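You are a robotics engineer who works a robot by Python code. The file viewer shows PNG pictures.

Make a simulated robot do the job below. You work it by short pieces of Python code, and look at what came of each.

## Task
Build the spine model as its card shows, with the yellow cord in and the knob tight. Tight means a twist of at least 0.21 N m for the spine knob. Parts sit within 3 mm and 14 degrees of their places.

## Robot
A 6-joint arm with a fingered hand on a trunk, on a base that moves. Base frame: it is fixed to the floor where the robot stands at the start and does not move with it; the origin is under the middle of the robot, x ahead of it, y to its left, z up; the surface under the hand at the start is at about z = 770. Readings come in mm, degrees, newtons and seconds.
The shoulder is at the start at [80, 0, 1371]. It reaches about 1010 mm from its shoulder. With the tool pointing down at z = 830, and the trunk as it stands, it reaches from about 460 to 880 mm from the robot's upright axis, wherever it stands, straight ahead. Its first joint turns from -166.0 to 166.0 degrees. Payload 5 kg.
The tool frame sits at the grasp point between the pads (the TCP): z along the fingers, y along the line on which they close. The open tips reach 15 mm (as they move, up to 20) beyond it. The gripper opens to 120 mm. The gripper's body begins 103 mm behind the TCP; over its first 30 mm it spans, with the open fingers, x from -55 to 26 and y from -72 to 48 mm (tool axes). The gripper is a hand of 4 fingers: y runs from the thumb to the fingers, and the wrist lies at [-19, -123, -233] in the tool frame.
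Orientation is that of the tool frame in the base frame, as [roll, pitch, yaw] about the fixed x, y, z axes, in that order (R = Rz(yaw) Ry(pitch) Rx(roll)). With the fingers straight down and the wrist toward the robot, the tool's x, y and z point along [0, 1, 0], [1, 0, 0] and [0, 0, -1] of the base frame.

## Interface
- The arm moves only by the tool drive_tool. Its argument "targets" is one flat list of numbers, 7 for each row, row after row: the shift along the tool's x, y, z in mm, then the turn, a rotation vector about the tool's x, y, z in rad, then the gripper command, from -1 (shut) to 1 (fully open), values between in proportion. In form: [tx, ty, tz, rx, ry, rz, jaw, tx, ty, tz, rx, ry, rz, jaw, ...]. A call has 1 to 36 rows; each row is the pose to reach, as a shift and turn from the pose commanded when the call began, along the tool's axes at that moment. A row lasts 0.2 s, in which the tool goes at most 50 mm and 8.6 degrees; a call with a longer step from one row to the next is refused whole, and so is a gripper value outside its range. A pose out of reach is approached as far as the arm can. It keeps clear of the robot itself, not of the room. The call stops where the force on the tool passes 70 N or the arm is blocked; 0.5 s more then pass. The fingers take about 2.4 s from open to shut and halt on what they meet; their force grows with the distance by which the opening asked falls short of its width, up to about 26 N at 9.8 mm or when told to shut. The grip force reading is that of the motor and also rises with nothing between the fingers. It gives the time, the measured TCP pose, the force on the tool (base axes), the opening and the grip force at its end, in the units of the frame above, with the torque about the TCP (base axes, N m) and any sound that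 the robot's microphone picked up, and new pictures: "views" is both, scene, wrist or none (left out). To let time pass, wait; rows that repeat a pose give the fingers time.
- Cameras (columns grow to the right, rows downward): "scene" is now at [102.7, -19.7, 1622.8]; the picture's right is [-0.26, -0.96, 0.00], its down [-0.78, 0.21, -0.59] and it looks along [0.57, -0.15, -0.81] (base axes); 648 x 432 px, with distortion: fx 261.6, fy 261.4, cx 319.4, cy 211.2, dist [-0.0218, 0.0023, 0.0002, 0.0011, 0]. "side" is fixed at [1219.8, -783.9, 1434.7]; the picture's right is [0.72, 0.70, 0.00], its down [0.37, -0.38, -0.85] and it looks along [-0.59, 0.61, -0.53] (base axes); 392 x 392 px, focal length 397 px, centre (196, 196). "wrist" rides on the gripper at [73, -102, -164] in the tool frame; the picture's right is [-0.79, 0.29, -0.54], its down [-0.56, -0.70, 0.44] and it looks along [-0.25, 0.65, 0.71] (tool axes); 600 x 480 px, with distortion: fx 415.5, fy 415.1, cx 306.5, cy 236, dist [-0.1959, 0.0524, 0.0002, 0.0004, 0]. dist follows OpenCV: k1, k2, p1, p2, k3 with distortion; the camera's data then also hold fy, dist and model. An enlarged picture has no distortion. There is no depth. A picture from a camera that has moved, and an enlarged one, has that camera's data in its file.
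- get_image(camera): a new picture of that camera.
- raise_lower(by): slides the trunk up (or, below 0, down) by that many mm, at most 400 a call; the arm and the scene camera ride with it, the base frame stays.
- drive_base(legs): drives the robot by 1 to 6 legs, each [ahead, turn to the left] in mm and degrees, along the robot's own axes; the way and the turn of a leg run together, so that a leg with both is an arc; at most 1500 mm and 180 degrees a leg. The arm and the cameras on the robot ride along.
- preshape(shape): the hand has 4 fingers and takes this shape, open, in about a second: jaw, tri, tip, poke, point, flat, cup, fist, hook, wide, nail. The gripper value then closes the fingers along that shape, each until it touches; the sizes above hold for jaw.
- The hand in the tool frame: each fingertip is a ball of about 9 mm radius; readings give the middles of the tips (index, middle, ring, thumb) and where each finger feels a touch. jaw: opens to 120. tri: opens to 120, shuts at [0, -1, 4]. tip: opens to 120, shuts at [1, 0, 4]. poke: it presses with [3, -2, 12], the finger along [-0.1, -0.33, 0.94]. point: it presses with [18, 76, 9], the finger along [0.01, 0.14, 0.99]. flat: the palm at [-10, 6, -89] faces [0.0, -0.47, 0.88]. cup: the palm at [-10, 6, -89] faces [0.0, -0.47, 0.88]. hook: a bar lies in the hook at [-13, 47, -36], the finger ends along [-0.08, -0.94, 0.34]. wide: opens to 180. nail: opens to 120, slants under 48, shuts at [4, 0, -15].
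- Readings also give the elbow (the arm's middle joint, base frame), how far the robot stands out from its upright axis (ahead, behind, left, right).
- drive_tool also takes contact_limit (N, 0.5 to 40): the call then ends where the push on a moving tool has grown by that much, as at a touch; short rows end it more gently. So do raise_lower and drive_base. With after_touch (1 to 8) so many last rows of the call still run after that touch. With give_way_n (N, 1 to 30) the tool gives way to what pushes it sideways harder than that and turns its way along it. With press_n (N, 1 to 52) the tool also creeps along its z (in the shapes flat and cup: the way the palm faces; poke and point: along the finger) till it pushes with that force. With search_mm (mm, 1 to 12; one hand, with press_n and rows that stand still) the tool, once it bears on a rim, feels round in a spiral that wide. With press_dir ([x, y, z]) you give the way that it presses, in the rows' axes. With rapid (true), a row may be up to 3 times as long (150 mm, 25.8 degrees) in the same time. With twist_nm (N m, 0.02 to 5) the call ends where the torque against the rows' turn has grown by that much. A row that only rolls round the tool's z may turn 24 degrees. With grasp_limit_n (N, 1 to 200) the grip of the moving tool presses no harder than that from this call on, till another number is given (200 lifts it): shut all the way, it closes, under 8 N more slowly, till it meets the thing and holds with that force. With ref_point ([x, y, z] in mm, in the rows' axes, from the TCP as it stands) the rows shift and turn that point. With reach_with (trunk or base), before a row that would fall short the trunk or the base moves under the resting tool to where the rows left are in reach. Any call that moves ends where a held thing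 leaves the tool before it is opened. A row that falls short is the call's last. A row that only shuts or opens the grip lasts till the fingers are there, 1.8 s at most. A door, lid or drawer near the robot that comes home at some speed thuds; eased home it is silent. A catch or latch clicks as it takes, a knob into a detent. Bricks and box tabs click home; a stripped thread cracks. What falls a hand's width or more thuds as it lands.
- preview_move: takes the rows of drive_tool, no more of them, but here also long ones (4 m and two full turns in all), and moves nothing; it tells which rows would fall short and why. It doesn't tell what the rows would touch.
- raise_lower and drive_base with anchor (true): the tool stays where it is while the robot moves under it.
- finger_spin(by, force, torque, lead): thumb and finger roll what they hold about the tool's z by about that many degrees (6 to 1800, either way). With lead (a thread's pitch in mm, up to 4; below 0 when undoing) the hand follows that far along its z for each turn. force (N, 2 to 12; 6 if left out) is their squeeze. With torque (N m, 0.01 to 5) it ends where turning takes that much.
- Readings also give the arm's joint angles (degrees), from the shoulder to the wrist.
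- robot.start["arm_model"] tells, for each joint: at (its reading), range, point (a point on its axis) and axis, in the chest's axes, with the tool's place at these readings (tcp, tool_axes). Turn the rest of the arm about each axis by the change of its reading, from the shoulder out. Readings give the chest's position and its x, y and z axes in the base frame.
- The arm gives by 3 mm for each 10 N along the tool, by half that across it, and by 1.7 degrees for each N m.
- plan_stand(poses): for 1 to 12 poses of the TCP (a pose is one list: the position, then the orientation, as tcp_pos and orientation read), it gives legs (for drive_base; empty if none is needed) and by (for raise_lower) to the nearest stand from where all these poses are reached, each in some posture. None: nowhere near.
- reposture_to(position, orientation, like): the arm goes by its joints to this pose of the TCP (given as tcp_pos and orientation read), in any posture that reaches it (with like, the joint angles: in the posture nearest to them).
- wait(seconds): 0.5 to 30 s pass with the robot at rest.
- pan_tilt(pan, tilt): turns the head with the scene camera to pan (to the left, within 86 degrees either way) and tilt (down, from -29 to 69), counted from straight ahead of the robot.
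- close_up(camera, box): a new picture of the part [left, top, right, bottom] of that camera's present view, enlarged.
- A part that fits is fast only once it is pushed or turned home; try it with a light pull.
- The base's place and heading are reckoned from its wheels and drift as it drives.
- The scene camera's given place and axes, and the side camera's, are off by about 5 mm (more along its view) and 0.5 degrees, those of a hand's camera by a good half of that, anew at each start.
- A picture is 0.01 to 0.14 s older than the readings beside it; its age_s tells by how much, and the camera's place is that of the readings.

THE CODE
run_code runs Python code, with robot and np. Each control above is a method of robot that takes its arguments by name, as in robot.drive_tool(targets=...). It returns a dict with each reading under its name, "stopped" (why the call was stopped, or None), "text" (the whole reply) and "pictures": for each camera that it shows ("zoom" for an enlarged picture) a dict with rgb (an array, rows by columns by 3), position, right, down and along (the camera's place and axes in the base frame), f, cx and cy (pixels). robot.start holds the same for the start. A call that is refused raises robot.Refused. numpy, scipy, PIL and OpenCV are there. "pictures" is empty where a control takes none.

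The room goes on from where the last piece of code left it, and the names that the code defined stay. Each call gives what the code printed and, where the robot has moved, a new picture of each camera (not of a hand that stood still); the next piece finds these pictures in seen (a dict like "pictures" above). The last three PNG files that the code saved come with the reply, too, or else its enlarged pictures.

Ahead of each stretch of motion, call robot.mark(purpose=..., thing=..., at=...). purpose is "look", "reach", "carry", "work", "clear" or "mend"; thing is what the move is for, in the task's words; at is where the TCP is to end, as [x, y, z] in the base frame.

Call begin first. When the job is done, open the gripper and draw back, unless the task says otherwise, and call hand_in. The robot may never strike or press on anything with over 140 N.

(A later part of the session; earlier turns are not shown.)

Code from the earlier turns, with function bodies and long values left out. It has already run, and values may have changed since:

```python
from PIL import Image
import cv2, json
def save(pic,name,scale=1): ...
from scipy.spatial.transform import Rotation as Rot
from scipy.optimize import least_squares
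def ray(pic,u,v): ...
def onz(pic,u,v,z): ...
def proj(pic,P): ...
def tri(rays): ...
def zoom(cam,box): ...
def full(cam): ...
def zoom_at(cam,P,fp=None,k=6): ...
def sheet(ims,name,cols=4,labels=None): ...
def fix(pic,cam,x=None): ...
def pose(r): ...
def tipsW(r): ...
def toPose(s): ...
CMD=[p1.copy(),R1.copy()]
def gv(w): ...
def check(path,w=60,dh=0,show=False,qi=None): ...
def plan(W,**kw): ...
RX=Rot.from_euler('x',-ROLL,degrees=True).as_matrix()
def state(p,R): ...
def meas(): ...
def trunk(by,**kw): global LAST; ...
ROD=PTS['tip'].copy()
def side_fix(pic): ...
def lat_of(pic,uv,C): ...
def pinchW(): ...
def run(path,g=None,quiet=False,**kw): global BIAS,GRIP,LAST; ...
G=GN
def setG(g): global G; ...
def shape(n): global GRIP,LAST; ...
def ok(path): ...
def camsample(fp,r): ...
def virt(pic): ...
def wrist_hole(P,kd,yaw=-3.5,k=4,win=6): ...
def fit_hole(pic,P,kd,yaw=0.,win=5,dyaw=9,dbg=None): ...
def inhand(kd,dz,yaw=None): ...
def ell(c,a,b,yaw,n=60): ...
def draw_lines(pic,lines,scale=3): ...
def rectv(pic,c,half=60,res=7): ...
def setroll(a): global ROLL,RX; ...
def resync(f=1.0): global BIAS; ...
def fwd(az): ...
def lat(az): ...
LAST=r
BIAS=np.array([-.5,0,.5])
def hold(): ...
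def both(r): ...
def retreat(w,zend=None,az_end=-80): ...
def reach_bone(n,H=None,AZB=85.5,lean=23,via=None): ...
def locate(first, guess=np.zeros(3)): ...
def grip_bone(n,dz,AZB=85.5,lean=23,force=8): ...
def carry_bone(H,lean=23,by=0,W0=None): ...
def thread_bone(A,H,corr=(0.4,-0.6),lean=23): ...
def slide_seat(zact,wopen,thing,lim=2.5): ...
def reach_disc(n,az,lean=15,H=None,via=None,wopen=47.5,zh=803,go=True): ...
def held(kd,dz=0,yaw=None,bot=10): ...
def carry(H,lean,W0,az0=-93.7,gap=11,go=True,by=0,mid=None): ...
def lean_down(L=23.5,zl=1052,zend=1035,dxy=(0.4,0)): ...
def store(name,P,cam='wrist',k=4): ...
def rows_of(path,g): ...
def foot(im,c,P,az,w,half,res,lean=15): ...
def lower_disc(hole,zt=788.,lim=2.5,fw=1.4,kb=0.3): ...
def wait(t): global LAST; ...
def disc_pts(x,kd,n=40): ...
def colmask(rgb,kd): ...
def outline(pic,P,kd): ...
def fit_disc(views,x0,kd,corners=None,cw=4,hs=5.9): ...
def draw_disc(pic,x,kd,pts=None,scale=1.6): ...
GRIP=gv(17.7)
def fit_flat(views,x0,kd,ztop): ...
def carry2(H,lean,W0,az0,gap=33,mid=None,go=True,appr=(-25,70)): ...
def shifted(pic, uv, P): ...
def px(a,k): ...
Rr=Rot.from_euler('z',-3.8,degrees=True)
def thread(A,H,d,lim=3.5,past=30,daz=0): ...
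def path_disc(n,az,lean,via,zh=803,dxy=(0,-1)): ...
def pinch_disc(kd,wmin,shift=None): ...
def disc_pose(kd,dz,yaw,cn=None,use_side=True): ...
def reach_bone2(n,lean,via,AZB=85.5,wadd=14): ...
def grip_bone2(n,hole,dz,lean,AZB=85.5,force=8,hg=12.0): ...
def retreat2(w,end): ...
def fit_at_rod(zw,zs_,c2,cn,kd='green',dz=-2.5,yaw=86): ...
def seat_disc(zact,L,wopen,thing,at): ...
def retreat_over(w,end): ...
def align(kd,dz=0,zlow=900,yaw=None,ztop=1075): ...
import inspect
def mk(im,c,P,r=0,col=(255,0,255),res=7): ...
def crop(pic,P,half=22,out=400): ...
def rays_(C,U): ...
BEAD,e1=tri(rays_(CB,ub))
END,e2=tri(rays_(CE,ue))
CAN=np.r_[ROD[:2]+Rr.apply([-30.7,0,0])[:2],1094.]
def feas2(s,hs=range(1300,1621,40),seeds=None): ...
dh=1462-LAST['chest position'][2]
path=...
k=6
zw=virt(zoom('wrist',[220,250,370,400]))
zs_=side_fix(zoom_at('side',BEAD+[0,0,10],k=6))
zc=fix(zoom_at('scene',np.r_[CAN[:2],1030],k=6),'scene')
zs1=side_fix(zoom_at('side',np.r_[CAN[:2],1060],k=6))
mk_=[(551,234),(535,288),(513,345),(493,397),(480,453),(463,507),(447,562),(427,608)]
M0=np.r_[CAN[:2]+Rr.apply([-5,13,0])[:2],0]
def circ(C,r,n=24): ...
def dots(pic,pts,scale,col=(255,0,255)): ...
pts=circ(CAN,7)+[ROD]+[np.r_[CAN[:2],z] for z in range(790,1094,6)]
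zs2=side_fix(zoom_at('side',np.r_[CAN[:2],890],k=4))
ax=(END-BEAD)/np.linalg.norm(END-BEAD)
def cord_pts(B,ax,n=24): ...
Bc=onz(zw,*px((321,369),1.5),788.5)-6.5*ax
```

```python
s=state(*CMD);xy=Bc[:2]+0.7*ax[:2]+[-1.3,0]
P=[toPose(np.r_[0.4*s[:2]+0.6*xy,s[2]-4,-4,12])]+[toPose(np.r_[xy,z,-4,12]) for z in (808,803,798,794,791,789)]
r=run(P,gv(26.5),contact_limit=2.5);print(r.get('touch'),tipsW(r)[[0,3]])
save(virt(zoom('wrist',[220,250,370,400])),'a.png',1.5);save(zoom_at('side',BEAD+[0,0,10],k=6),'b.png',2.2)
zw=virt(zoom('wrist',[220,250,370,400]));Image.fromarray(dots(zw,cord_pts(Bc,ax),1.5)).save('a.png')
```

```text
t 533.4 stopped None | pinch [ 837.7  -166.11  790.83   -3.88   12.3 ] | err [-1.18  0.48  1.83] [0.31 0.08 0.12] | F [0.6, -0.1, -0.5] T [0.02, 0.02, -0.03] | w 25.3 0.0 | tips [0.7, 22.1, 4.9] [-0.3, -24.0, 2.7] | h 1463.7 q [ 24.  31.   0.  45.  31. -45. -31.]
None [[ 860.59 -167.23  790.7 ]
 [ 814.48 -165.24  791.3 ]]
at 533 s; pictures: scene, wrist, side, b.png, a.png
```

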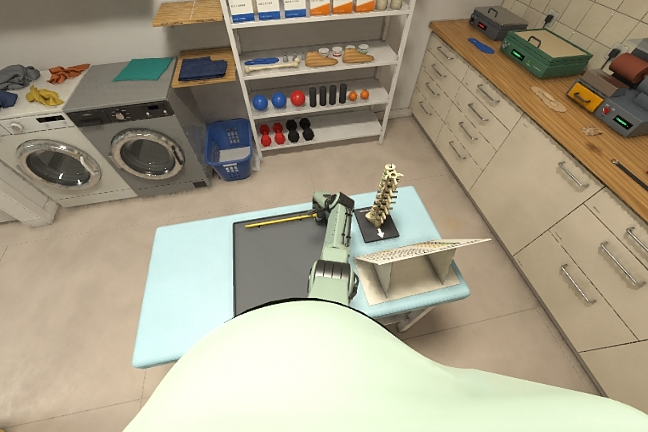

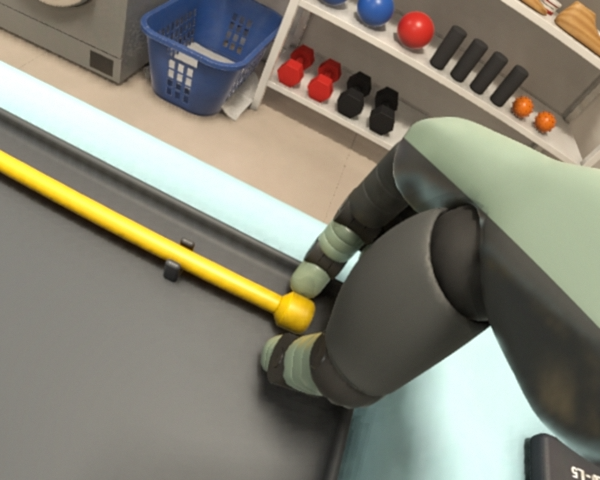

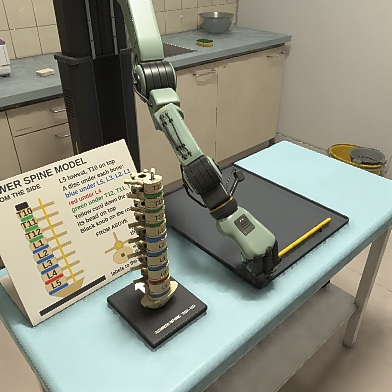

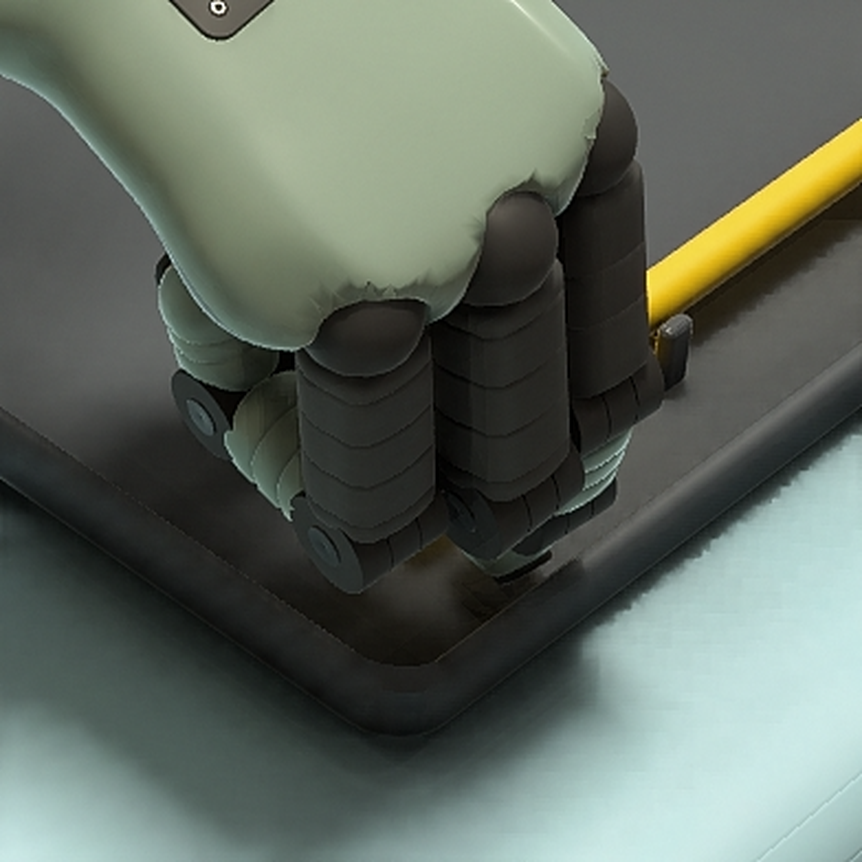

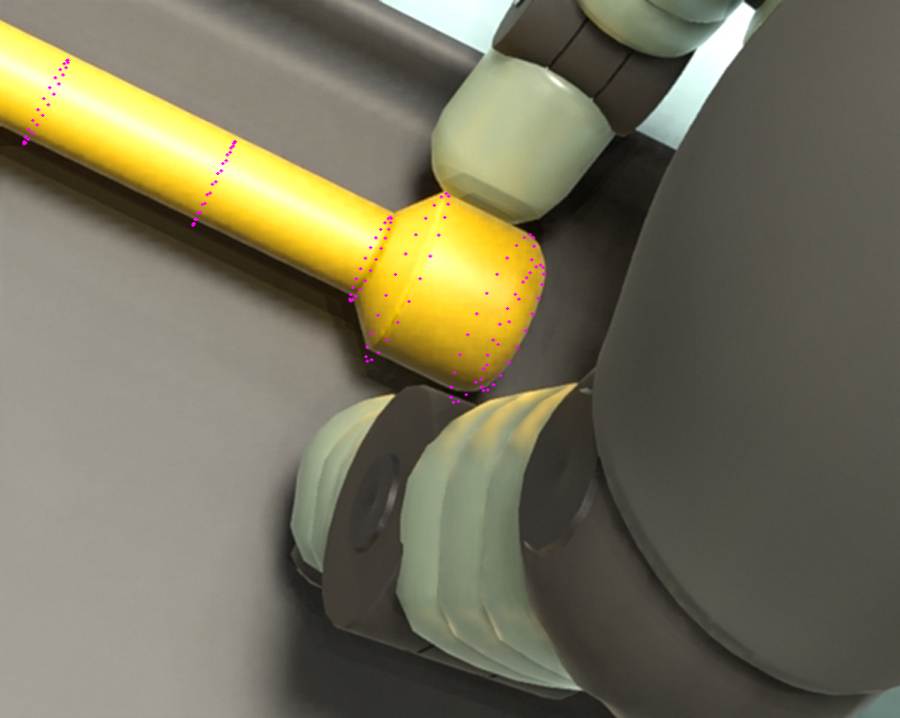

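```python
robot.mark(purpose='carry',thing='yellow cord',at=[float(CAN[0]),float(CAN[1]),1110.])
r=run(hold(),-1,grasp_limit_n=16);print(r.get('touch'))
assert both(r) and r['width']>10
s=state(*CMD)
r=run([toPose(s+[0,0,dz,0,0]) for dz in (5,13,22,28)]);print(r.get('touch'))
zw=virt(full('wrist'));Image.fromarray(dots(zw,[state(*CMD)[:3]+[1.3,0,0]+a*ax for a in range(0,160,10)],1.5)).save('a.png')
save(zoom_at('side',0.5*(BEAD+END)+[0,0,10],k=3),'b.png',2.4);save(zoom_at('scene',0.5*(BEAD+END)+[0,0,10],k=5),'c.png',1.6)
```

```text
t 534.9 stopped None | pinch [ 838.11 -166.82  789.53   -4.02   12.1 ] | err [-0.78 -0.22  0.53] [ 0.09 -0.1  -0.02] | F [3.0, -0.1, 0.0] T [0.0, -0.03, -0.02] | w 11.4 16.6 | tips [2.4, 14.8, 6.1] [0.1, -16.1, 3.6] | h 1462.1 q [ 24.  31.   0.  45.  31. -45. -31.]
[[2.3, 9.0, 5.7], None, None, [0.9, -9.8, 4.4]]
t 536.2 stopped None | pinch [ 837.2  -167.53  818.43   -3.98   12.  ] | err [-1.68 -0.92  1.43] [0.01 0.1  0.02] | F [-0.6, -0.3, 0.3] T [-0.04, 0.01, 0.0] | w 11.4 15.8 | tips [3.0, 14.0, 5.3] [0.0, -16.2, 3.7] | h 1462.9 q [ 24.  29.   0.  54.  28. -51. -27.]
[[2.4, 8.3, 5.5], None, None, [-0.5, -9.6, 5.4]]
at 536 s; pictures: scene, wrist, side, a.png, b.png, c.png
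```

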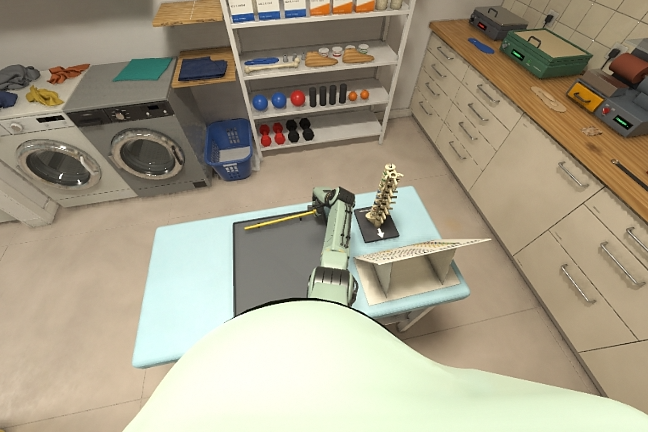

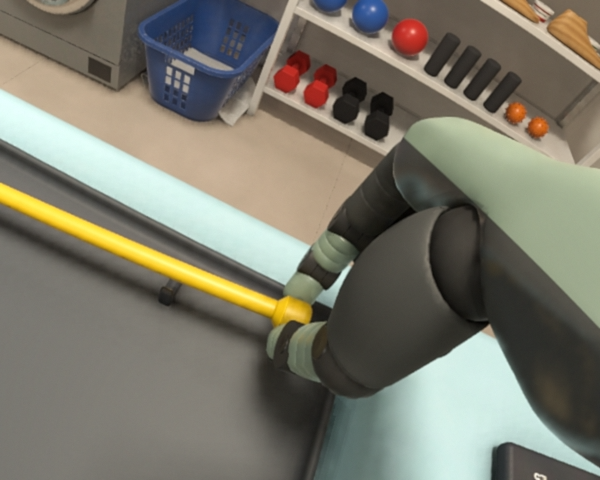

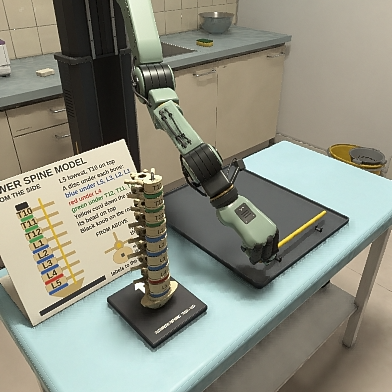

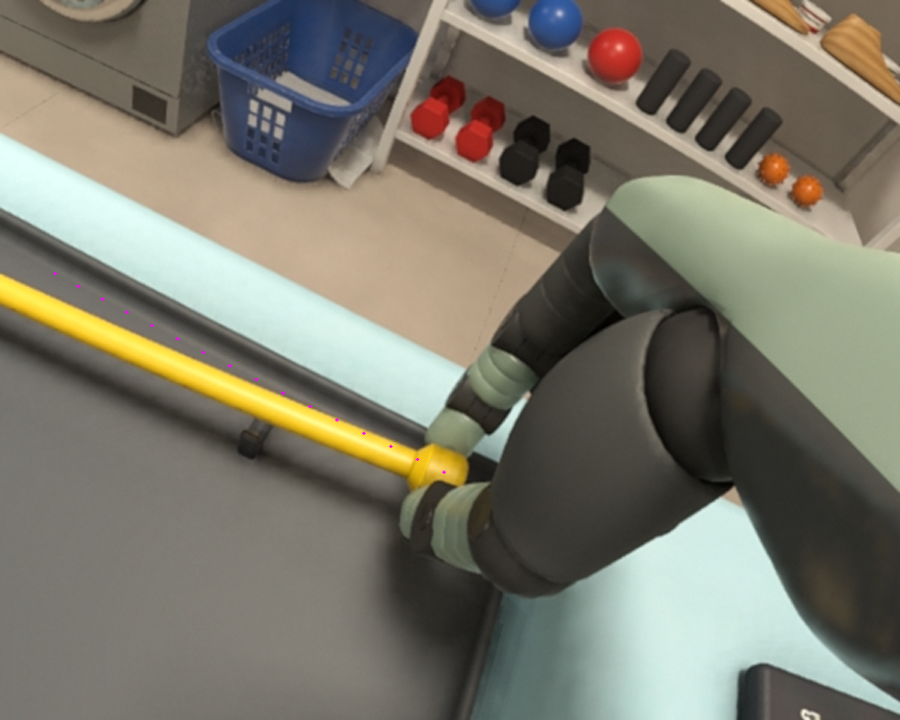

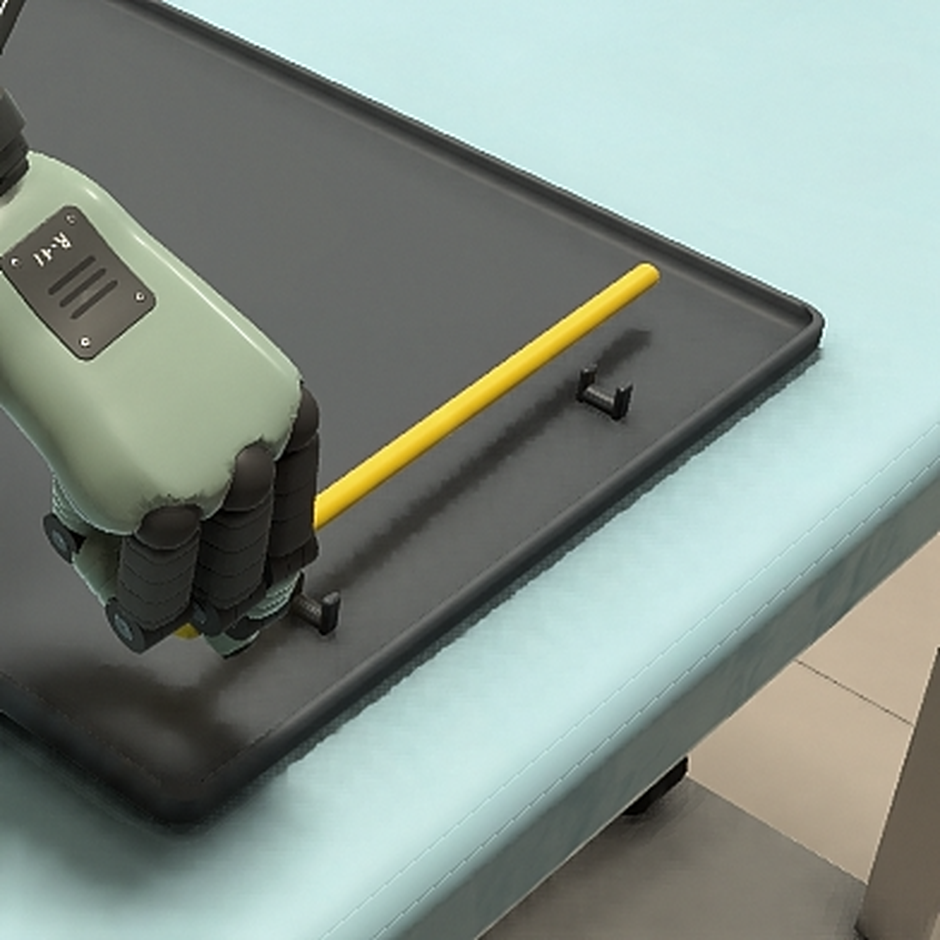

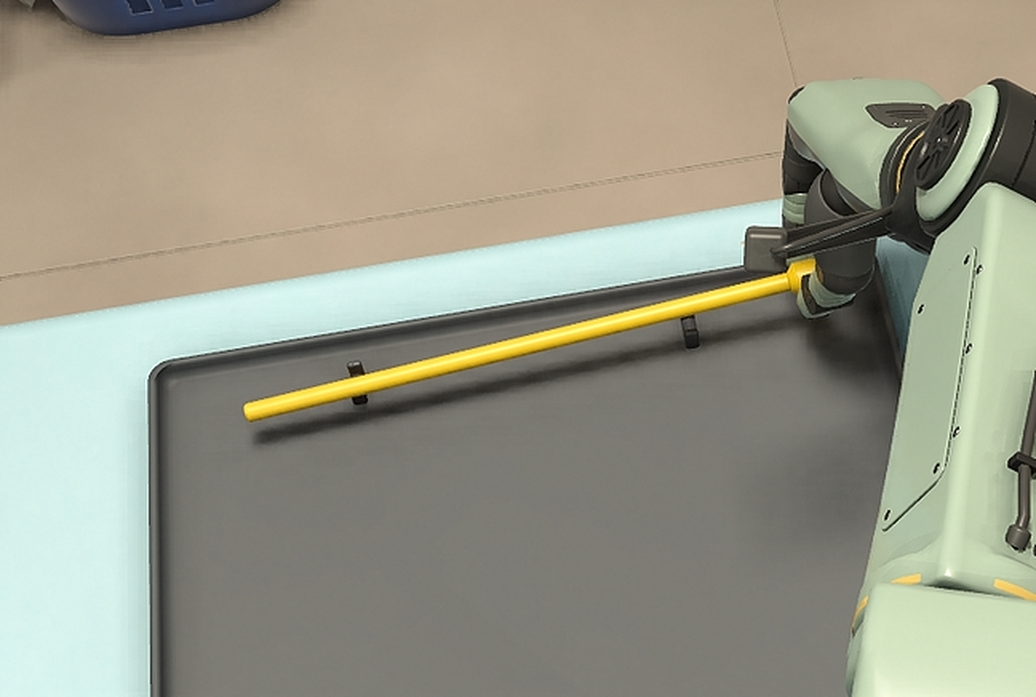

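```python
def ymask(im):
    f=im.astype(float);return (f[...,0]>110)&(f[...,2]<0.55*f[...,1])&(f[...,1]>0.66*f[...,0])&(f[...,1]<0.98*f[...,0])
def cord_line(pic,P0,P1,half=14,n=40,dbg=None):
    # sample across the projected segment; centre of the yellow band by a soft mask
    f=pic['rgb'].astype(np.float32);y=np.clip((np.minimum(f[...,0],f[...,1]*1.2)-f[...,2])/(f[...,0]+20),0,1);out=[]
    for t in np.linspace(0,1,n):
        P=P0+t*(P1-P0);a,b_=proj(pic,[P,P+(P1-P0)*.01]);d=(b_-a)/np.linalg.norm(b_-a);nn=np.array([-d[1],d[0]]);sc=pic['f']/((P-pic['position'])@pic['along'])
        u=np.arange(-half*sc,half*sc,.25);q=(a+u[:,None]*nn).astype(np.float32)
        if q.min()<0 or q[:,0].max()>f.shape[1]-1 or q[:,1].max()>f.shape[0]-1: continue
        v=cv2.remap(y,q[None,:,0],q[None,:,1],cv2.INTER_LINEAR)[0];m=v>0.47
        if m.sum()<4 or m[0] or m[-1]: continue
        i=np.nonzero(m)[0];wd=(i[-1]-i[0]+1)*.25/sc
        if 8.3<wd<11.8: out.append(np.r_[a+0.5*(u[i[0]]+u[i[-1]])*nn,wd])
    return np.array(out)
def plane_of(pic,uv):
    D=np.array([ray(pic,*q[:2])[1] for q in uv]);n=np.linalg.svd(D)[2][-1];res=D@n
    k=abs(res)<max(2.5*np.median(abs(res)),1e-4);n=np.linalg.svd(D[k])[2][-1];return n
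Pb=pinchW();Pe=Pb+299*np.array([-0.01,1,-0.01])
ze=side_fix(zoom_at('side',Pe,k=6));zc=fix(zoom_at('scene',Pe,k=6),'scene')
CE={'s':crop(ze,Pe,28),'c':crop(zc,Pe,28)};sheet([c['rgb'] for c in CE.values()],'a.png',2)
S3=side_fix(zoom_at('side',0.5*(Pb+Pe),k=3));C3=fix(zoom_at('scene',0.5*(Pb+Pe),k=6),'scene');W3=fix(full('wrist'),'wrist')
N=[]
for pic in (S3,C3,W3):
    uv=cord_line(pic,Pb+0.08*(Pe-Pb),Pb+0.97*(Pe-Pb));n=plane_of(pic,uv);N.append(n);print(len(uv),uv[:,2].mean(),n,(Pb-pic['position'])@n)
d=np.linalg.svd(np.array(N))[2][-1];d*=np.sign(d[1]);print(d,np.array(N)@d,'in tool',pose(LAST)[1].T@d,CMD[1].T@d)
```

```text
25 9.404008236080635 [-0.83  0.04  0.56] -2.3546093442957994
40 10.010004230259767 [-0.82 -0.02 -0.57] -1.0710476083464568
20 9.40687482970305 [0.86 0.01 0.51] 1.1982023006104197
[ 0.02  1.   -0.05] [0. 0. 0.] in tool [ 0.96 -0.06  0.26] [ 0.96 -0.06  0.26]
at 536 s; pictures: a.png
```

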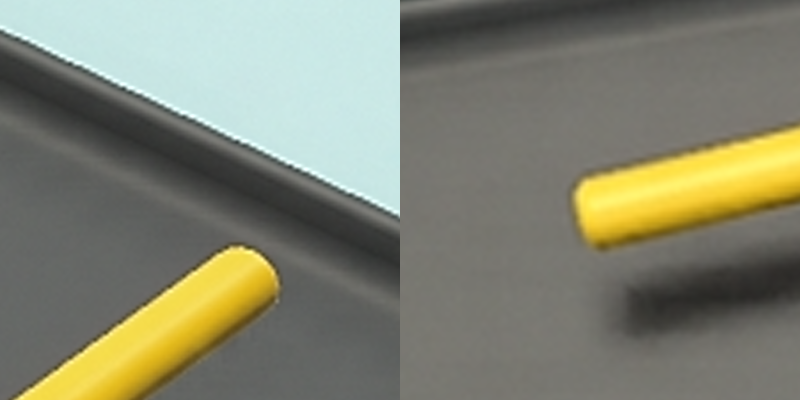

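```python
def set_cord(dt):
    global RX,DT
    DT=dt/np.linalg.norm(dt);y=np.array([0,1.,0])-DT[1]*DT;y/=np.linalg.norm(y);RX=np.array([DT,y,np.cross(DT,y)])
set_cord(CMD[1].T@d);setG(np.array([0.6,-0.7,4.8]))
CAN=np.array([720.7,-403.8,1093.3]);LC=299.
s=state(*CMD);print(s)
AZC=42;zh=CAN[2]+LC+24
W=[s+[0,0,50,0,-3],np.r_[825,-165,1020,0,-30],np.r_[790,-215,1290,20,-68],np.r_[745,-330,zh+40,AZC-4,-88],np.r_[CAN[:2],zh+32,AZC,-90],np.r_[CAN[:2],zh+14,AZC,-90],np.r_[CAN[:2],zh,AZC,-90]]
path=plan(W,vmax=42,wmax=6.5,ramp_in=3,ramp_out=7);T=check(path,w=20,show=True);print(ok(path))
for p,R in path: print((p+R@(G+LC*DT)).round(0),end=' ')
```

```text
[ 839.04 -166.16  816.28   -0.89   -3.11]
[ 839. -166.  826.] [ 23.  28.  56.  26. -52. -26.] [  0.  56. -52. 136. 159. 122. 816.]
[ 838. -166.  846.] [ 23.  27.  62.  23. -55. -23.] [  0.  62. -55. 142. 170. 129. 836.]
[ 837. -166.  876.] [ 21.  26.  70.  18. -60. -19.] [  0.  70. -60. 153. 188. 142. 866.]
[ 834. -167.  917.] [ 20.  25.  79.  12. -66. -17.] [  0.  79. -66. 170. 210. 165. 906.]
[ 830. -169.  957.] [ 18.  24.  86.   6. -71. -17.] [  0.  86. -71. 186. 233. 184. 946.]
[ 826. -171.  997.] [ 16.  24.  92.   1. -76. -18.] [  0.  92. -76. 201. 256. 200. 986.]
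[ 822. -175. 1036.] [ 14.  25.  98.  -3. -80. -21.] [   0.   98.  -80.  213.  280.  203. 1025.]
[ 817. -179. 1076.] [ 13.  26. 103.  -7. -84. -25.] [   0.  103.  -84.  221.  303.  203. 1059.]
[ 812. -185. 1116.] [ 12.  27. 107. -10. -86. -30.] [   0.  107.  -86.  226.  316.  207. 1063.]
[ 807. -193. 1155.] [ 12.  28. 111. -12. -89. -36.] [   0.  111.  -89.  228.  326.  203. 1068.]
[ 801. -202. 1195.] [ 12.  30. 115. -13. -90. -42.] [   0.  115.  -90.  227.  333.  203. 1073.]
[ 795. -212. 1233.] [ 12.  31. 118. -12. -92. -48.] [   0.  118.  -92.  224.  335.  210. 1079.]
[ 789. -225. 1271.] [ 14.  33. 122. -10. -93. -55.] [   0.  122.  -93.  219.  336.  221. 1086.]
[ 781. -241. 1308.] [ 16.  34. 125.  -7. -94. -61.] [   0.  125.  -94.  211.  337.  236. 1094.]
[ 774. -259. 1343.] [ 20.  36. 127.  -2. -94. -66.] [   0.  127.  -94.  200.  340.  253. 1103.]
[ 765. -279. 1377.] [ 24.  39. 128.   4. -95. -71.] [   0.  128.  -95.  189.  344.  273. 1114.]
[ 756. -304. 1408.] [ 29.  41. 129.  12. -95. -75.] [   0.  129.  -95.  179.  350.  293. 1125.]
[ 747. -328. 1431.] [ 35.  43. 128.  20. -94. -78.] [   0.  128.  -94.  173.  356.  310. 1135.]
[ 738. -353. 1445.] [ 40.  44. 126.  27. -92. -81.] [   0.  126.  -92.  171.  360.  320. 1141.]
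[ 730. -377. 1449.] [ 44.  44. 125.  32. -91. -84.] [   0.  125.  -91.  172.  358.  322. 1143.]
[ 724. -395. 1443.] [ 47.  44. 123.  36. -89. -86.] [   0.  123.  -89.  172.  350.  317. 1140.]
[ 721. -403. 1431.] [ 48.  42. 122.  38. -87. -88.] [   0.  122.  -87.  169.  338.  306. 1132.]
[ 721. -404. 1421.] [ 48.  41. 122.  38. -86. -89.] [   0.  122.  -86.  165.  328.  296. 1126.]
[ 721. -404. 1416.] [ 48.  40. 122.  38. -86. -89.] [   0.  122.  -86.  164.  323.  291. 1122.]
rows 24 ikerr 0.0 j4min 56 j6min -95 armaxis-card 136 hand-card 159 hand-rod 122 lowest 816
True
[844. 132. 806.] [843. 131. 817.] [841. 129. 830.] [836. 123. 843.] [829. 112. 854.] [820.  98. 866.] [809.  79. 878.] [798.  56. 893.] [786.  30. 910.] [775.   0. 929.] [766. -32. 951.] [757. -68. 974.] [ 751. -105. 1000.] [ 745. -145. 1027.] [ 742. -186. 1055.] [ 739. -228. 1084.] [ 738. -271. 1111.] [ 736. -310. 1133.] [ 733. -345. 1147.] [ 729. -374. 1150.] [ 724. -394. 1144.] [ 722. -403. 1132.] [ 721. -404. 1122.] [ 721. -404. 1117.]
at 536 s; pictures: scene, wrist, side
```

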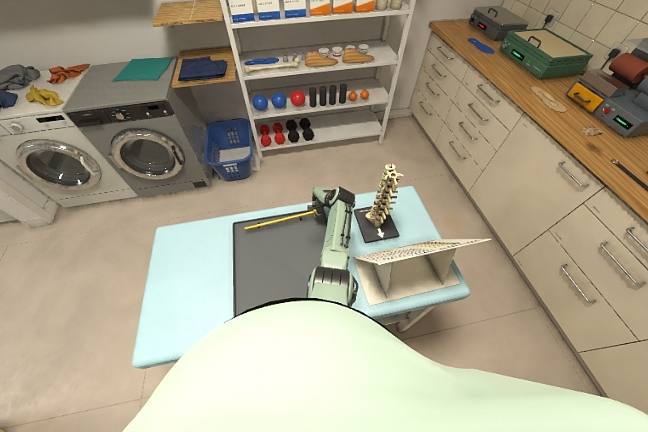

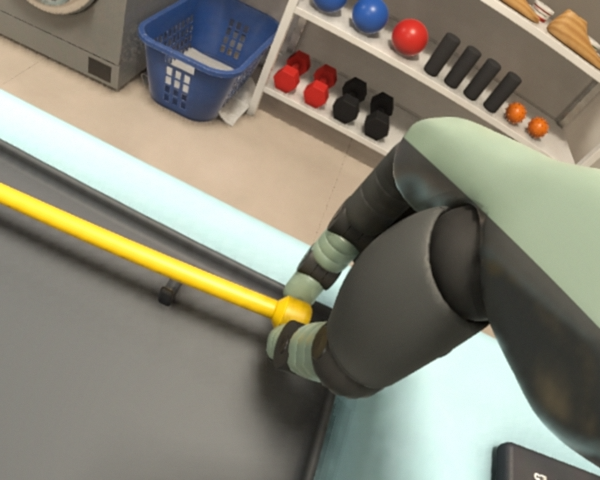

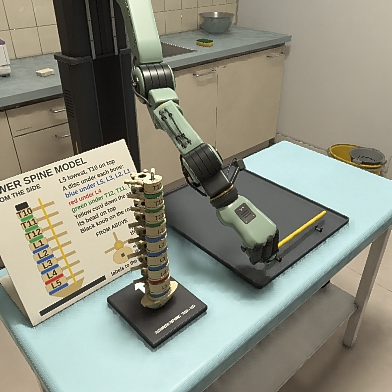

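```python
zh=CAN[2]+LC+27
W=[s+[0,0,50,0,-3],np.r_[825,-165,1020,0,-30],np.r_[790,-215,1290,20,-68],np.r_[745,-330,zh+38,AZC-4,-88],np.r_[CAN[:2],zh+30,AZC,-90],np.r_[CAN[:2],zh+14,AZC,-90],np.r_[CAN[:2],zh,AZC,-90]]
path=plan(W,vmax=42,wmax=6.5,ramp_in=3,ramp_out=7);assert ok(path)
r=run(path);print(r.get('touch'))
Pt=np.r_[CAN[:2],1120.]
ze=side_fix(zoom_at('side',Pt,k=6));zc=fix(zoom_at('scene',Pt,k=6),'scene');save(ze,'a.png',2.4);save(zc,'b.png',1.6)
```

```text
t 541.3 stopped None | pinch [ 719.56 -404.52 1420.54   42.05  -90.  ] | err [-1.14 -0.72  1.24] [-0.02  0.03  0.05] | F [-0.4, 0.5, 0.0] T [0.0, 0.01, -0.01] | w 12.1 15.8 | tips [3.0, 14.0, 5.3] [1.8, -16.5, 2.9] | h 1462.9 q [ 48.  41.   0. 122.  38. -86. -89.]
[[2.0, 7.9, 6.8], None, None, [2.0, -9.6, 5.2]]
at 541 s; pictures: scene, wrist, side, a.png, b.png
```

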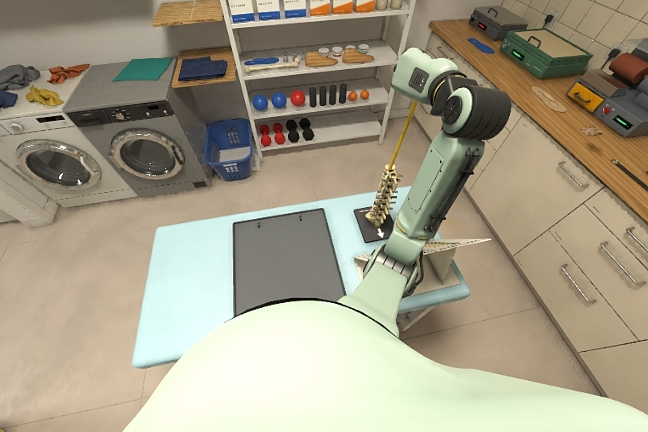

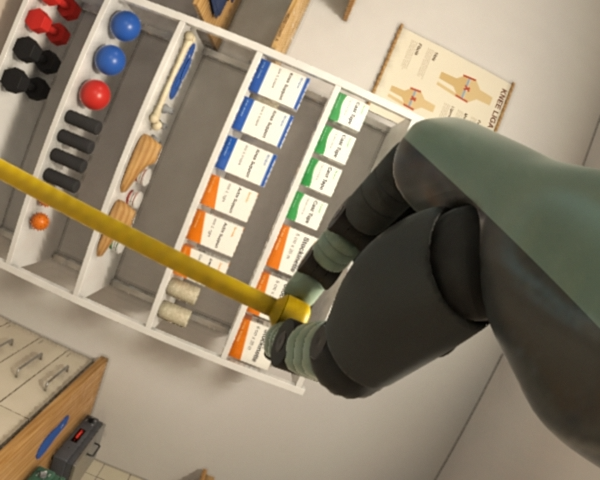

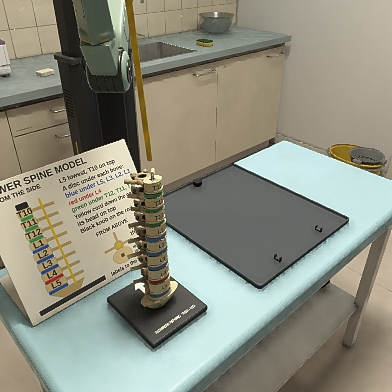

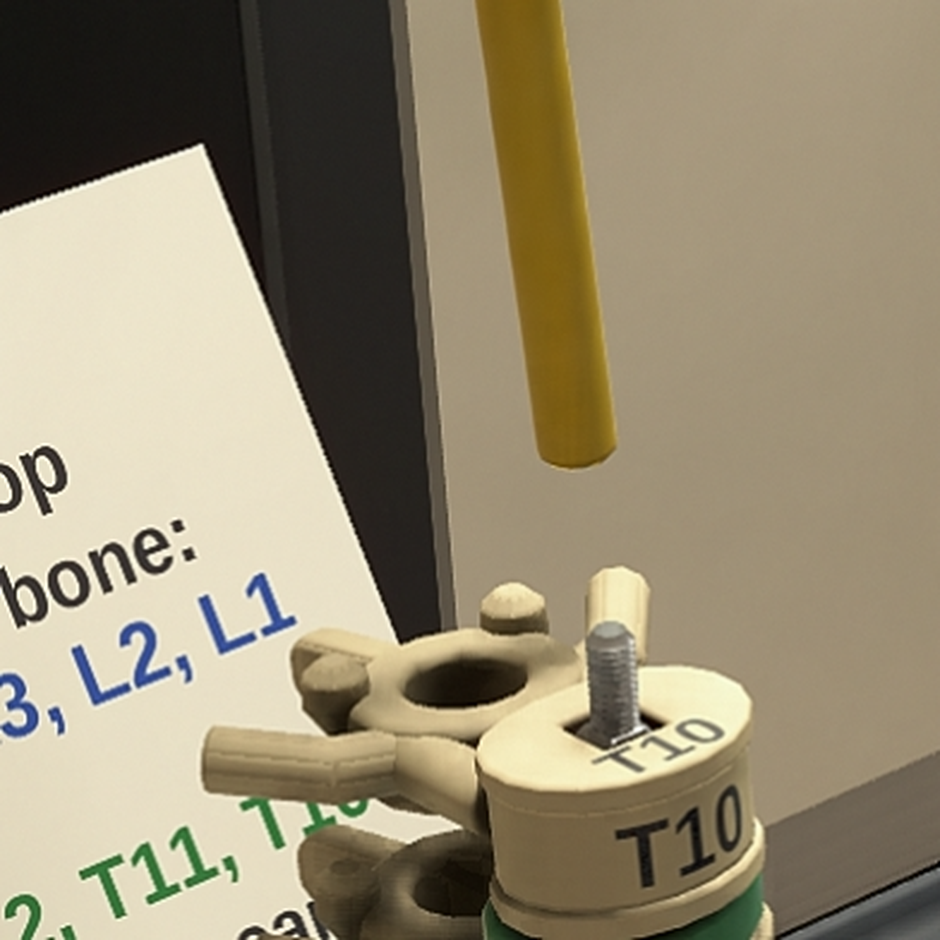

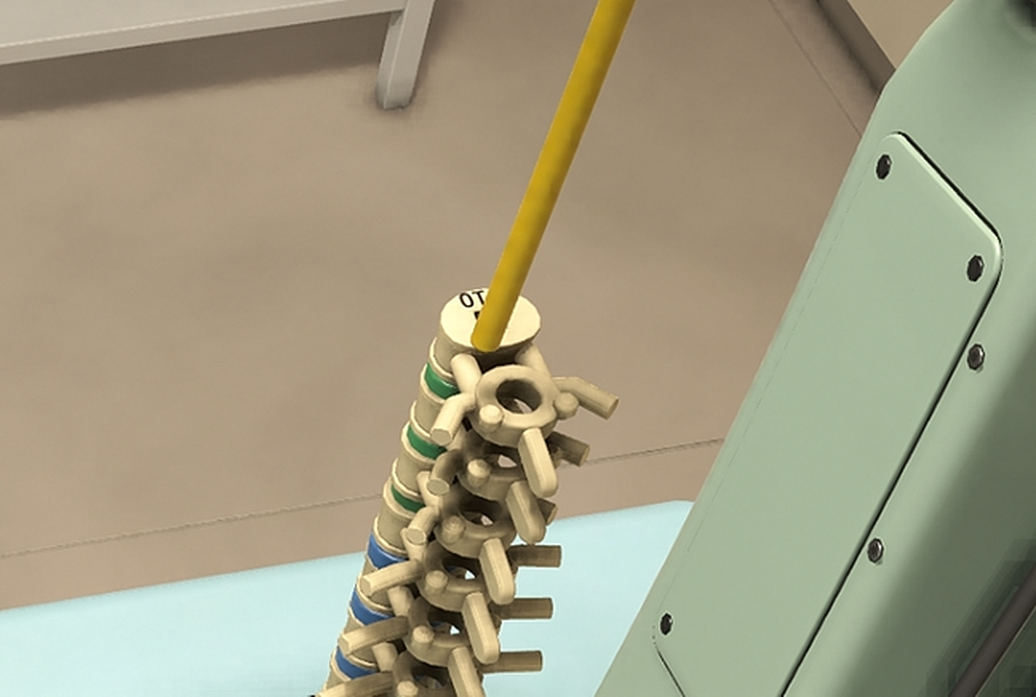

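```python
tip,e1=tri([ray(ze,*px((578,451),2.4)),ray(zc,*px((486,341),1.6))]);ring,e2=tri([ray(ze,*px((465,678),2.4)),ray(zc,*px((518,393),1.6))])
print(tip,e1,ring,e2,'tip-ring',tip-ring,'len',np.linalg.norm(tip-pinchW()))
def ymask_line(pic,P0,P1,half=14,n=40):
    f=pic['rgb'].astype(np.float32);y=np.clip((np.minimum(f[...,0],f[...,1]*1.3)-f[...,2])/(f[...,0]+10),0,1);out=[]
    for t in np.linspace(0,1,n):
        P=P0+t*(P1-P0)
        if (P-pic['position'])@pic['along']<20: continue
        a,b_=proj(pic,[P,P+(P1-P0)*.01]);d=(b_-a)/np.linalg.norm(b_-a);nn=np.array([-d[1],d[0]]);sc=pic['f']/((P-pic['position'])@pic['along'])
        u=np.arange(-half*sc,half*sc,.25);q=(a+u[:,None]*nn).astype(np.float32)
        if q.min()<0 or q[:,0].max()>f.shape[1]-1 or q[:,1].max()>f.shape[0]-1: continue
        v=cv2.remap(y,q[None,:,0],q[None,:,1],cv2.INTER_LINEAR)[0];m=v>0.6
        if m.sum()<4 or m[0] or m[-1]: continue
        i=np.nonzero(m)[0];wd=(i[-1]-i[0]+1)*.25/sc
        if 8.0<wd<12: out.append(np.r_[a+0.5*(u[i[0]]+u[i[-1]])*nn,wd])
    return np.array(out)
Pb=pinchW();Pe=tip;mid_=0.45*Pb+0.55*Pe
S3=side_fix(zoom_at('side',mid_,k=2.5));C3=fix(zoom_at('scene',mid_,k=4),'scene');W3=fix(full('wrist'),'wrist')
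N=[];D=[]
for pic in (S3,C3,W3):
    uv=ymask_line(pic,Pb+0.05*(Pe-Pb),Pb+0.97*(Pe-Pb));n=plane_of(pic,uv);N.append(n);D.append(n@pic['position']);print(len(uv),uv[:,2].mean().round(1),np.round(n,3),'pinch off',((Pb-pic['position'])@n).round(2),'tip off',((Pe-pic['position'])@n).round(2))
d=np.linalg.svd(np.array(N))[2][-1];d*=-np.sign(d[2]);print('planes',d*299,'pinch->tip',(tip-Pb))
```

```text
[ 724.56 -386.95 1119.79] [0.3873645920180213, 0.3873645920182284] [ 720.95 -403.72 1093.57] [0.032825804002904455, 0.032825804002915626] tip-ring [ 3.62 16.77 26.22] len 301.3048249132217
34 8.8 [-0.61 -0.79 -0.06] pinch off 0.46 tip off 0.09
32 9.1 [0.63 0.78 0.06] pinch off 0.23 tip off -0.23
20 8.6 [-0.31 -0.95 -0.07] pinch off -1.22 tip off 0.62
planes [   1.03   20.6  -298.29] pinch->tip [   5.     17.57 -300.75]
at 541 s; pictures: 1484_zoom.png, 1486_zoom.png
```

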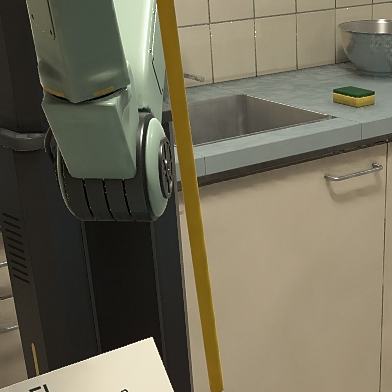

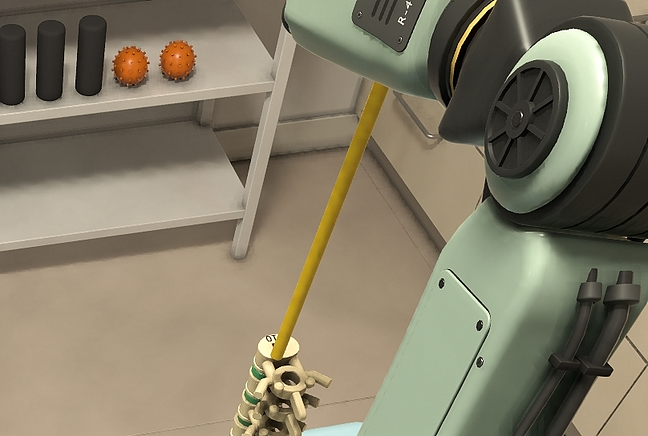

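```python
CAN=np.array([720.95,-403.7,1093.5]);LC=301.
pb=state(*CMD)[:3]+np.array([-0.7,-0.5,1.0])      # best guess of the true bead place
dw=tip-pb;dw[:2]*=1.04;set_cord(CMD[1].T@dw)
s=state(*CMD);print(s)
xy=s[:2]+(CAN[:2]-pb[:2])
path=plan([np.r_[xy,s[2]-4,AZC,-90],np.r_[xy,s[2]-10,AZC,-90],np.r_[xy,s[2]-17,AZC,-90]],vmax=8,wmax=1.2,ramp_in=1,ramp_out=2)
print([(p+R@(G+LC*DT)).round(1) for p,R in path])
r=run(path)
Pt=np.r_[CAN[:2],1100.]
ze=side_fix(zoom_at('side',Pt,k=6));zc=fix(zoom_at('scene',Pt,k=6),'scene')
def two(P,half=30,out=720):
    global Ks,Kc
    Ks=crop(side_fix(zoom_at('side',P,k=6)),P,half,out);Kc=crop(fix(zoom_at('scene',P,k=6),'scene'),P,half,out)
    return Ks,Kc
two(Pt);pts=circ(CAN,7)+circ(CAN+[0,0,9.3],5)
sheet([dots(Ks,pts,1),dots(Kc,pts,1)],'a.png',2)
```

```text
[ 720.7  -403.8  1419.3    42.02  -88.05]
[array([ 726.3, -388.4, 1117.6]), array([ 727.1, -393.9, 1114.1]), array([ 725.5, -399.1, 1108.5]), array([ 723. , -402. , 1103.7]), array([ 721.7, -403.2, 1101.3])]
t 542.5 stopped None | pinch [ 721.93 -404.42 1403.6    42.01  -89.69] | err [ 0.28 -1.23  1.32] [ 0.43 -0.01  0.01] | F [0.2, -0.6, -1.1] T [0.01, 0.0, -0.02] | w 11.6 15.8 | tips [3.6, 14.6, 5.9] [1.1, -17.0, 3.3] | h 1462.9 q [ 48.  38.   0. 122.  37. -85. -93.]
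at 543 s; pictures: scene, wrist, side, a.png
```

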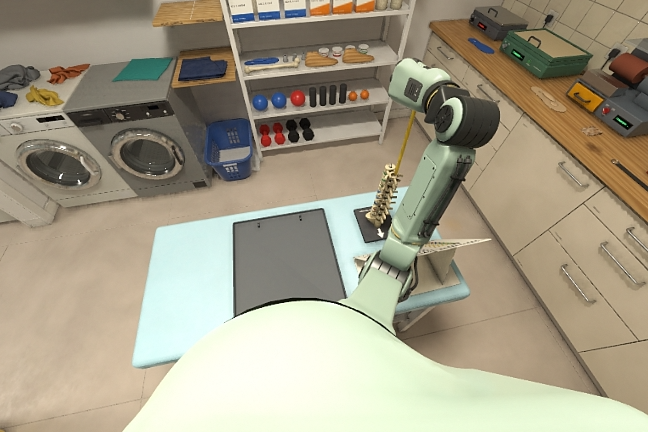

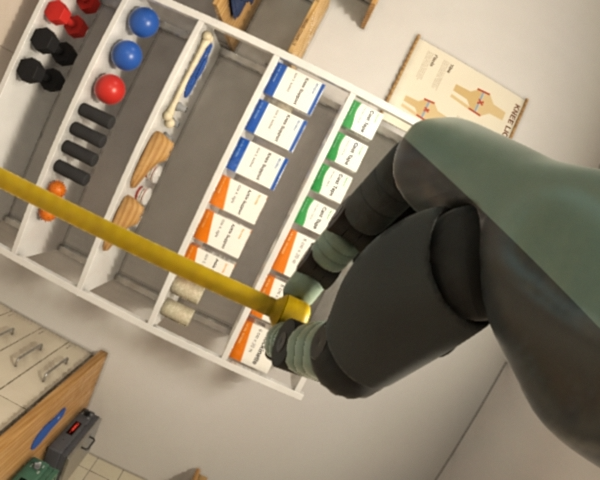

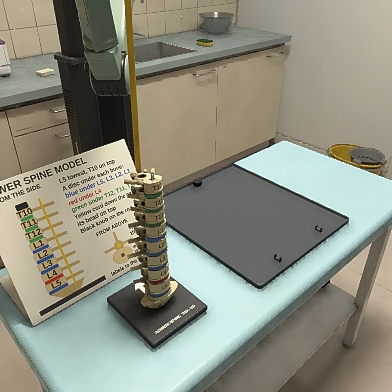

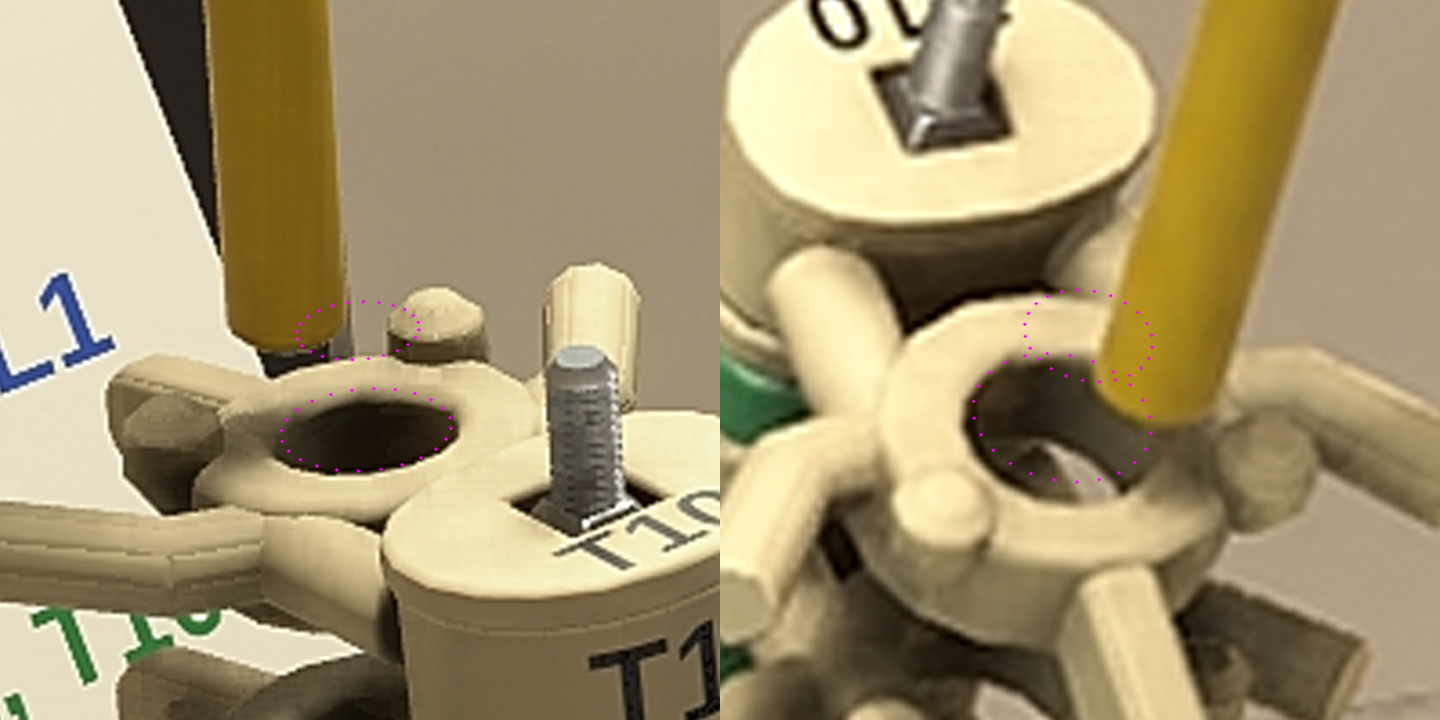

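```python
def tipfit(guess,zlen=22):
    # fit the cord's lower end to its yellow outline in both fixed cameras
    two(np.array(guess,float),half=30,out=720);views=[]
    for K in (Ks,Kc):
        f=cv2.GaussianBlur(K['rgb'],(0,0),1.5).astype(np.float32);y=(np.minimum(f[...,0],f[...,1]*1.3)-f[...,2])/(f[...,0]+10)
        m=cv2.morphologyEx((y>0.58).astype(np.uint8),cv2.MORPH_OPEN,np.ones((7,7)));cs,_=cv2.findContours(m,cv2.RETR_EXTERNAL,cv2.CHAIN_APPROX_NONE)
        c=max(cs,key=cv2.contourArea)[:,0].astype(float);c=c[c[:,1]>max(8,c[:,1].max()-zlen*12*.7)][::6];views.append((K,c))
    top=pinchW();t=np.linspace(0,2*np.pi,32,endpoint=False);cc=np.c_[np.cos(t),np.sin(t),0*t]
    def f(x):
        up=(top-x[:3])/np.linalg.norm(top-x[:3]);P=np.r_[x[:3]+(x[3]-.7)*cc,x[:3]+.7*up+x[3]*cc,x[:3]+60*up+x[3]*cc];r=[]
        for K,c in views:
            h=cv2.convexHull(proj(K,P).astype(np.float32));r+=[cv2.pointPolygonTest(h,(float(a),float(b_)),True)/12 for a,b_ in c]
        return np.array(r)
    s=least_squares(f,np.r_[guess,4.8],loss='soft_l1',f_scale=.15,jac=lambda x:np.array([(f(x+.03*e)-f(x-.03*e))/.06 for e in np.eye(4)]).T)
    return s.x,np.median(abs(s.fun))
for i in range(3):
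    x,e=tipfit([716,-408,1102.]);print(x,round(e,2),x[:3]-CAN,robot.get_image(camera='wrist')['time_s'] if 'time_s' in robot.get_image(camera='wrist') else None)
sheet([dots(K,circ(CAN,7)+circ(x[:3],4.5),1) for K in (Ks,Kc)],'a.png',2)
```

```text
[ 714.92 -406.46 1101.79    4.55] 0.2 [-6.03 -2.76  8.29] None
[ 714.92 -406.45 1101.79    4.55] 0.19 [-6.03 -2.75  8.29] None
[ 714.91 -406.46 1101.78    4.55] 0.2 [-6.04 -2.76  8.28] None
at 543 s; pictures: a.png
```

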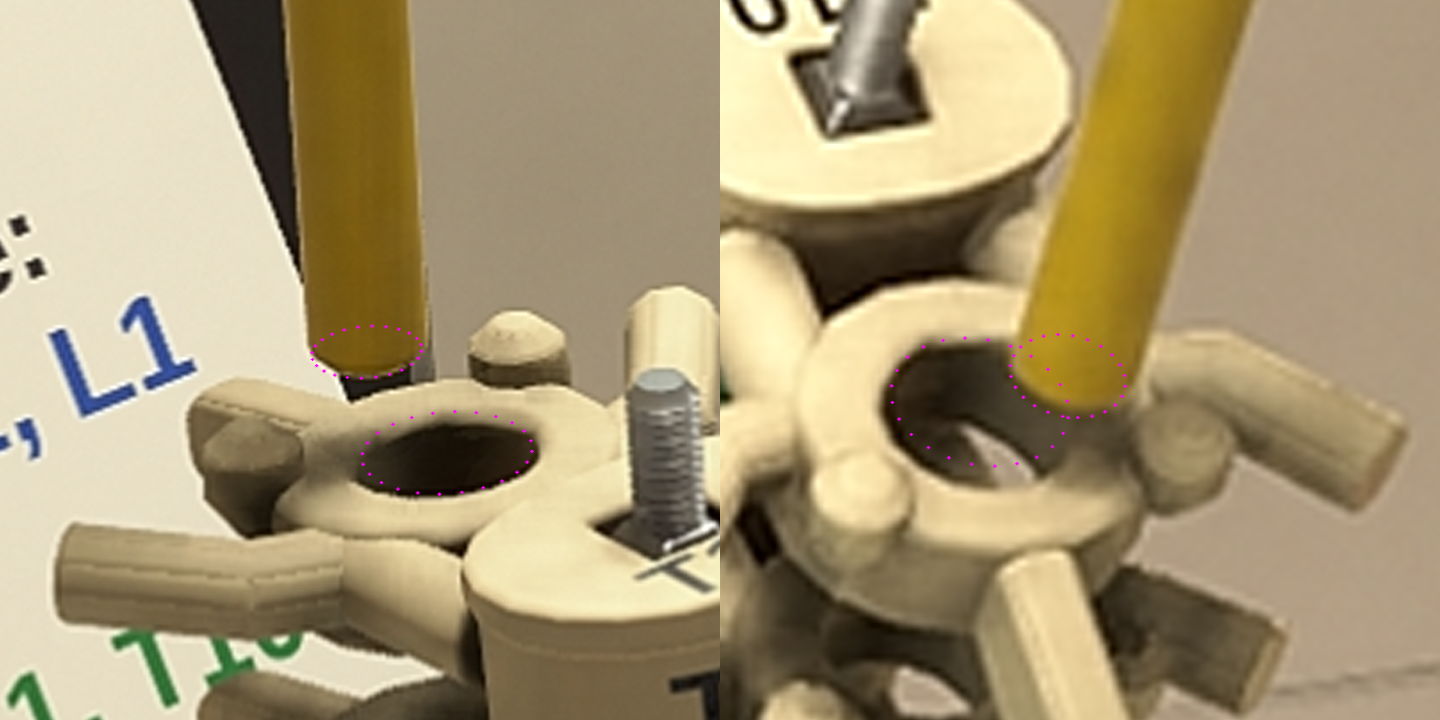

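```python
def fix_tip(tip,dz,gain=1.0,n=4):
    s=state(*CMD);pb=np.r_[CAN[:2],tip[2]+LC];dw=tip-pb;dw[:2]*=gain;set_cord(CMD[1].T@dw)
    P0=(CMD[0].copy(),CMD[1].copy());P1=toPose(np.r_[s[:2],s[2]-dz,AZC,-90]);rv=Rot.from_matrix(P0[1].T@P1[1]).as_rotvec();out=[]
    for t in np.linspace(0,1,n+1)[1:]:
        u=t*t*(3-2*t);R=P0[1]@Rot.from_rotvec(u*rv).as_matrix();out.append((s[:3]+[0,0,-dz*u]-R@G,R))
    return run(out)
r=fix_tip(x[:3],3.5,0.95)
x,e=tipfit(CAN+[0,0,5]);print(x,round(e,2),x[:3]-CAN)
sheet([dots(K,circ(CAN,7)+circ(x[:3],4.5),1) for K in (Ks,Kc)],'a.png',2)
```

```text
t 543.5 stopped None | pinch [ 722.84 -406.61 1399.38   41.94  -89.29] | err [ 1.21 -3.42  0.64] [ 0.44  0.57 -0.06] | F [0.3, 0.0, -0.9] T [0.02, -0.02, 0.02] | w 11.5 15.9 | tips [3.6, 14.6, 5.9] [1.1, -17.0, 3.3] | h 1462.9 q [ 48.  38.   0. 122.  37. -84. -93.]
[ 717.89 -405.68 1098.07    4.55] 0.08 [-3.06 -1.98  4.57]
at 544 s; pictures: scene, wrist, side, a.png
```

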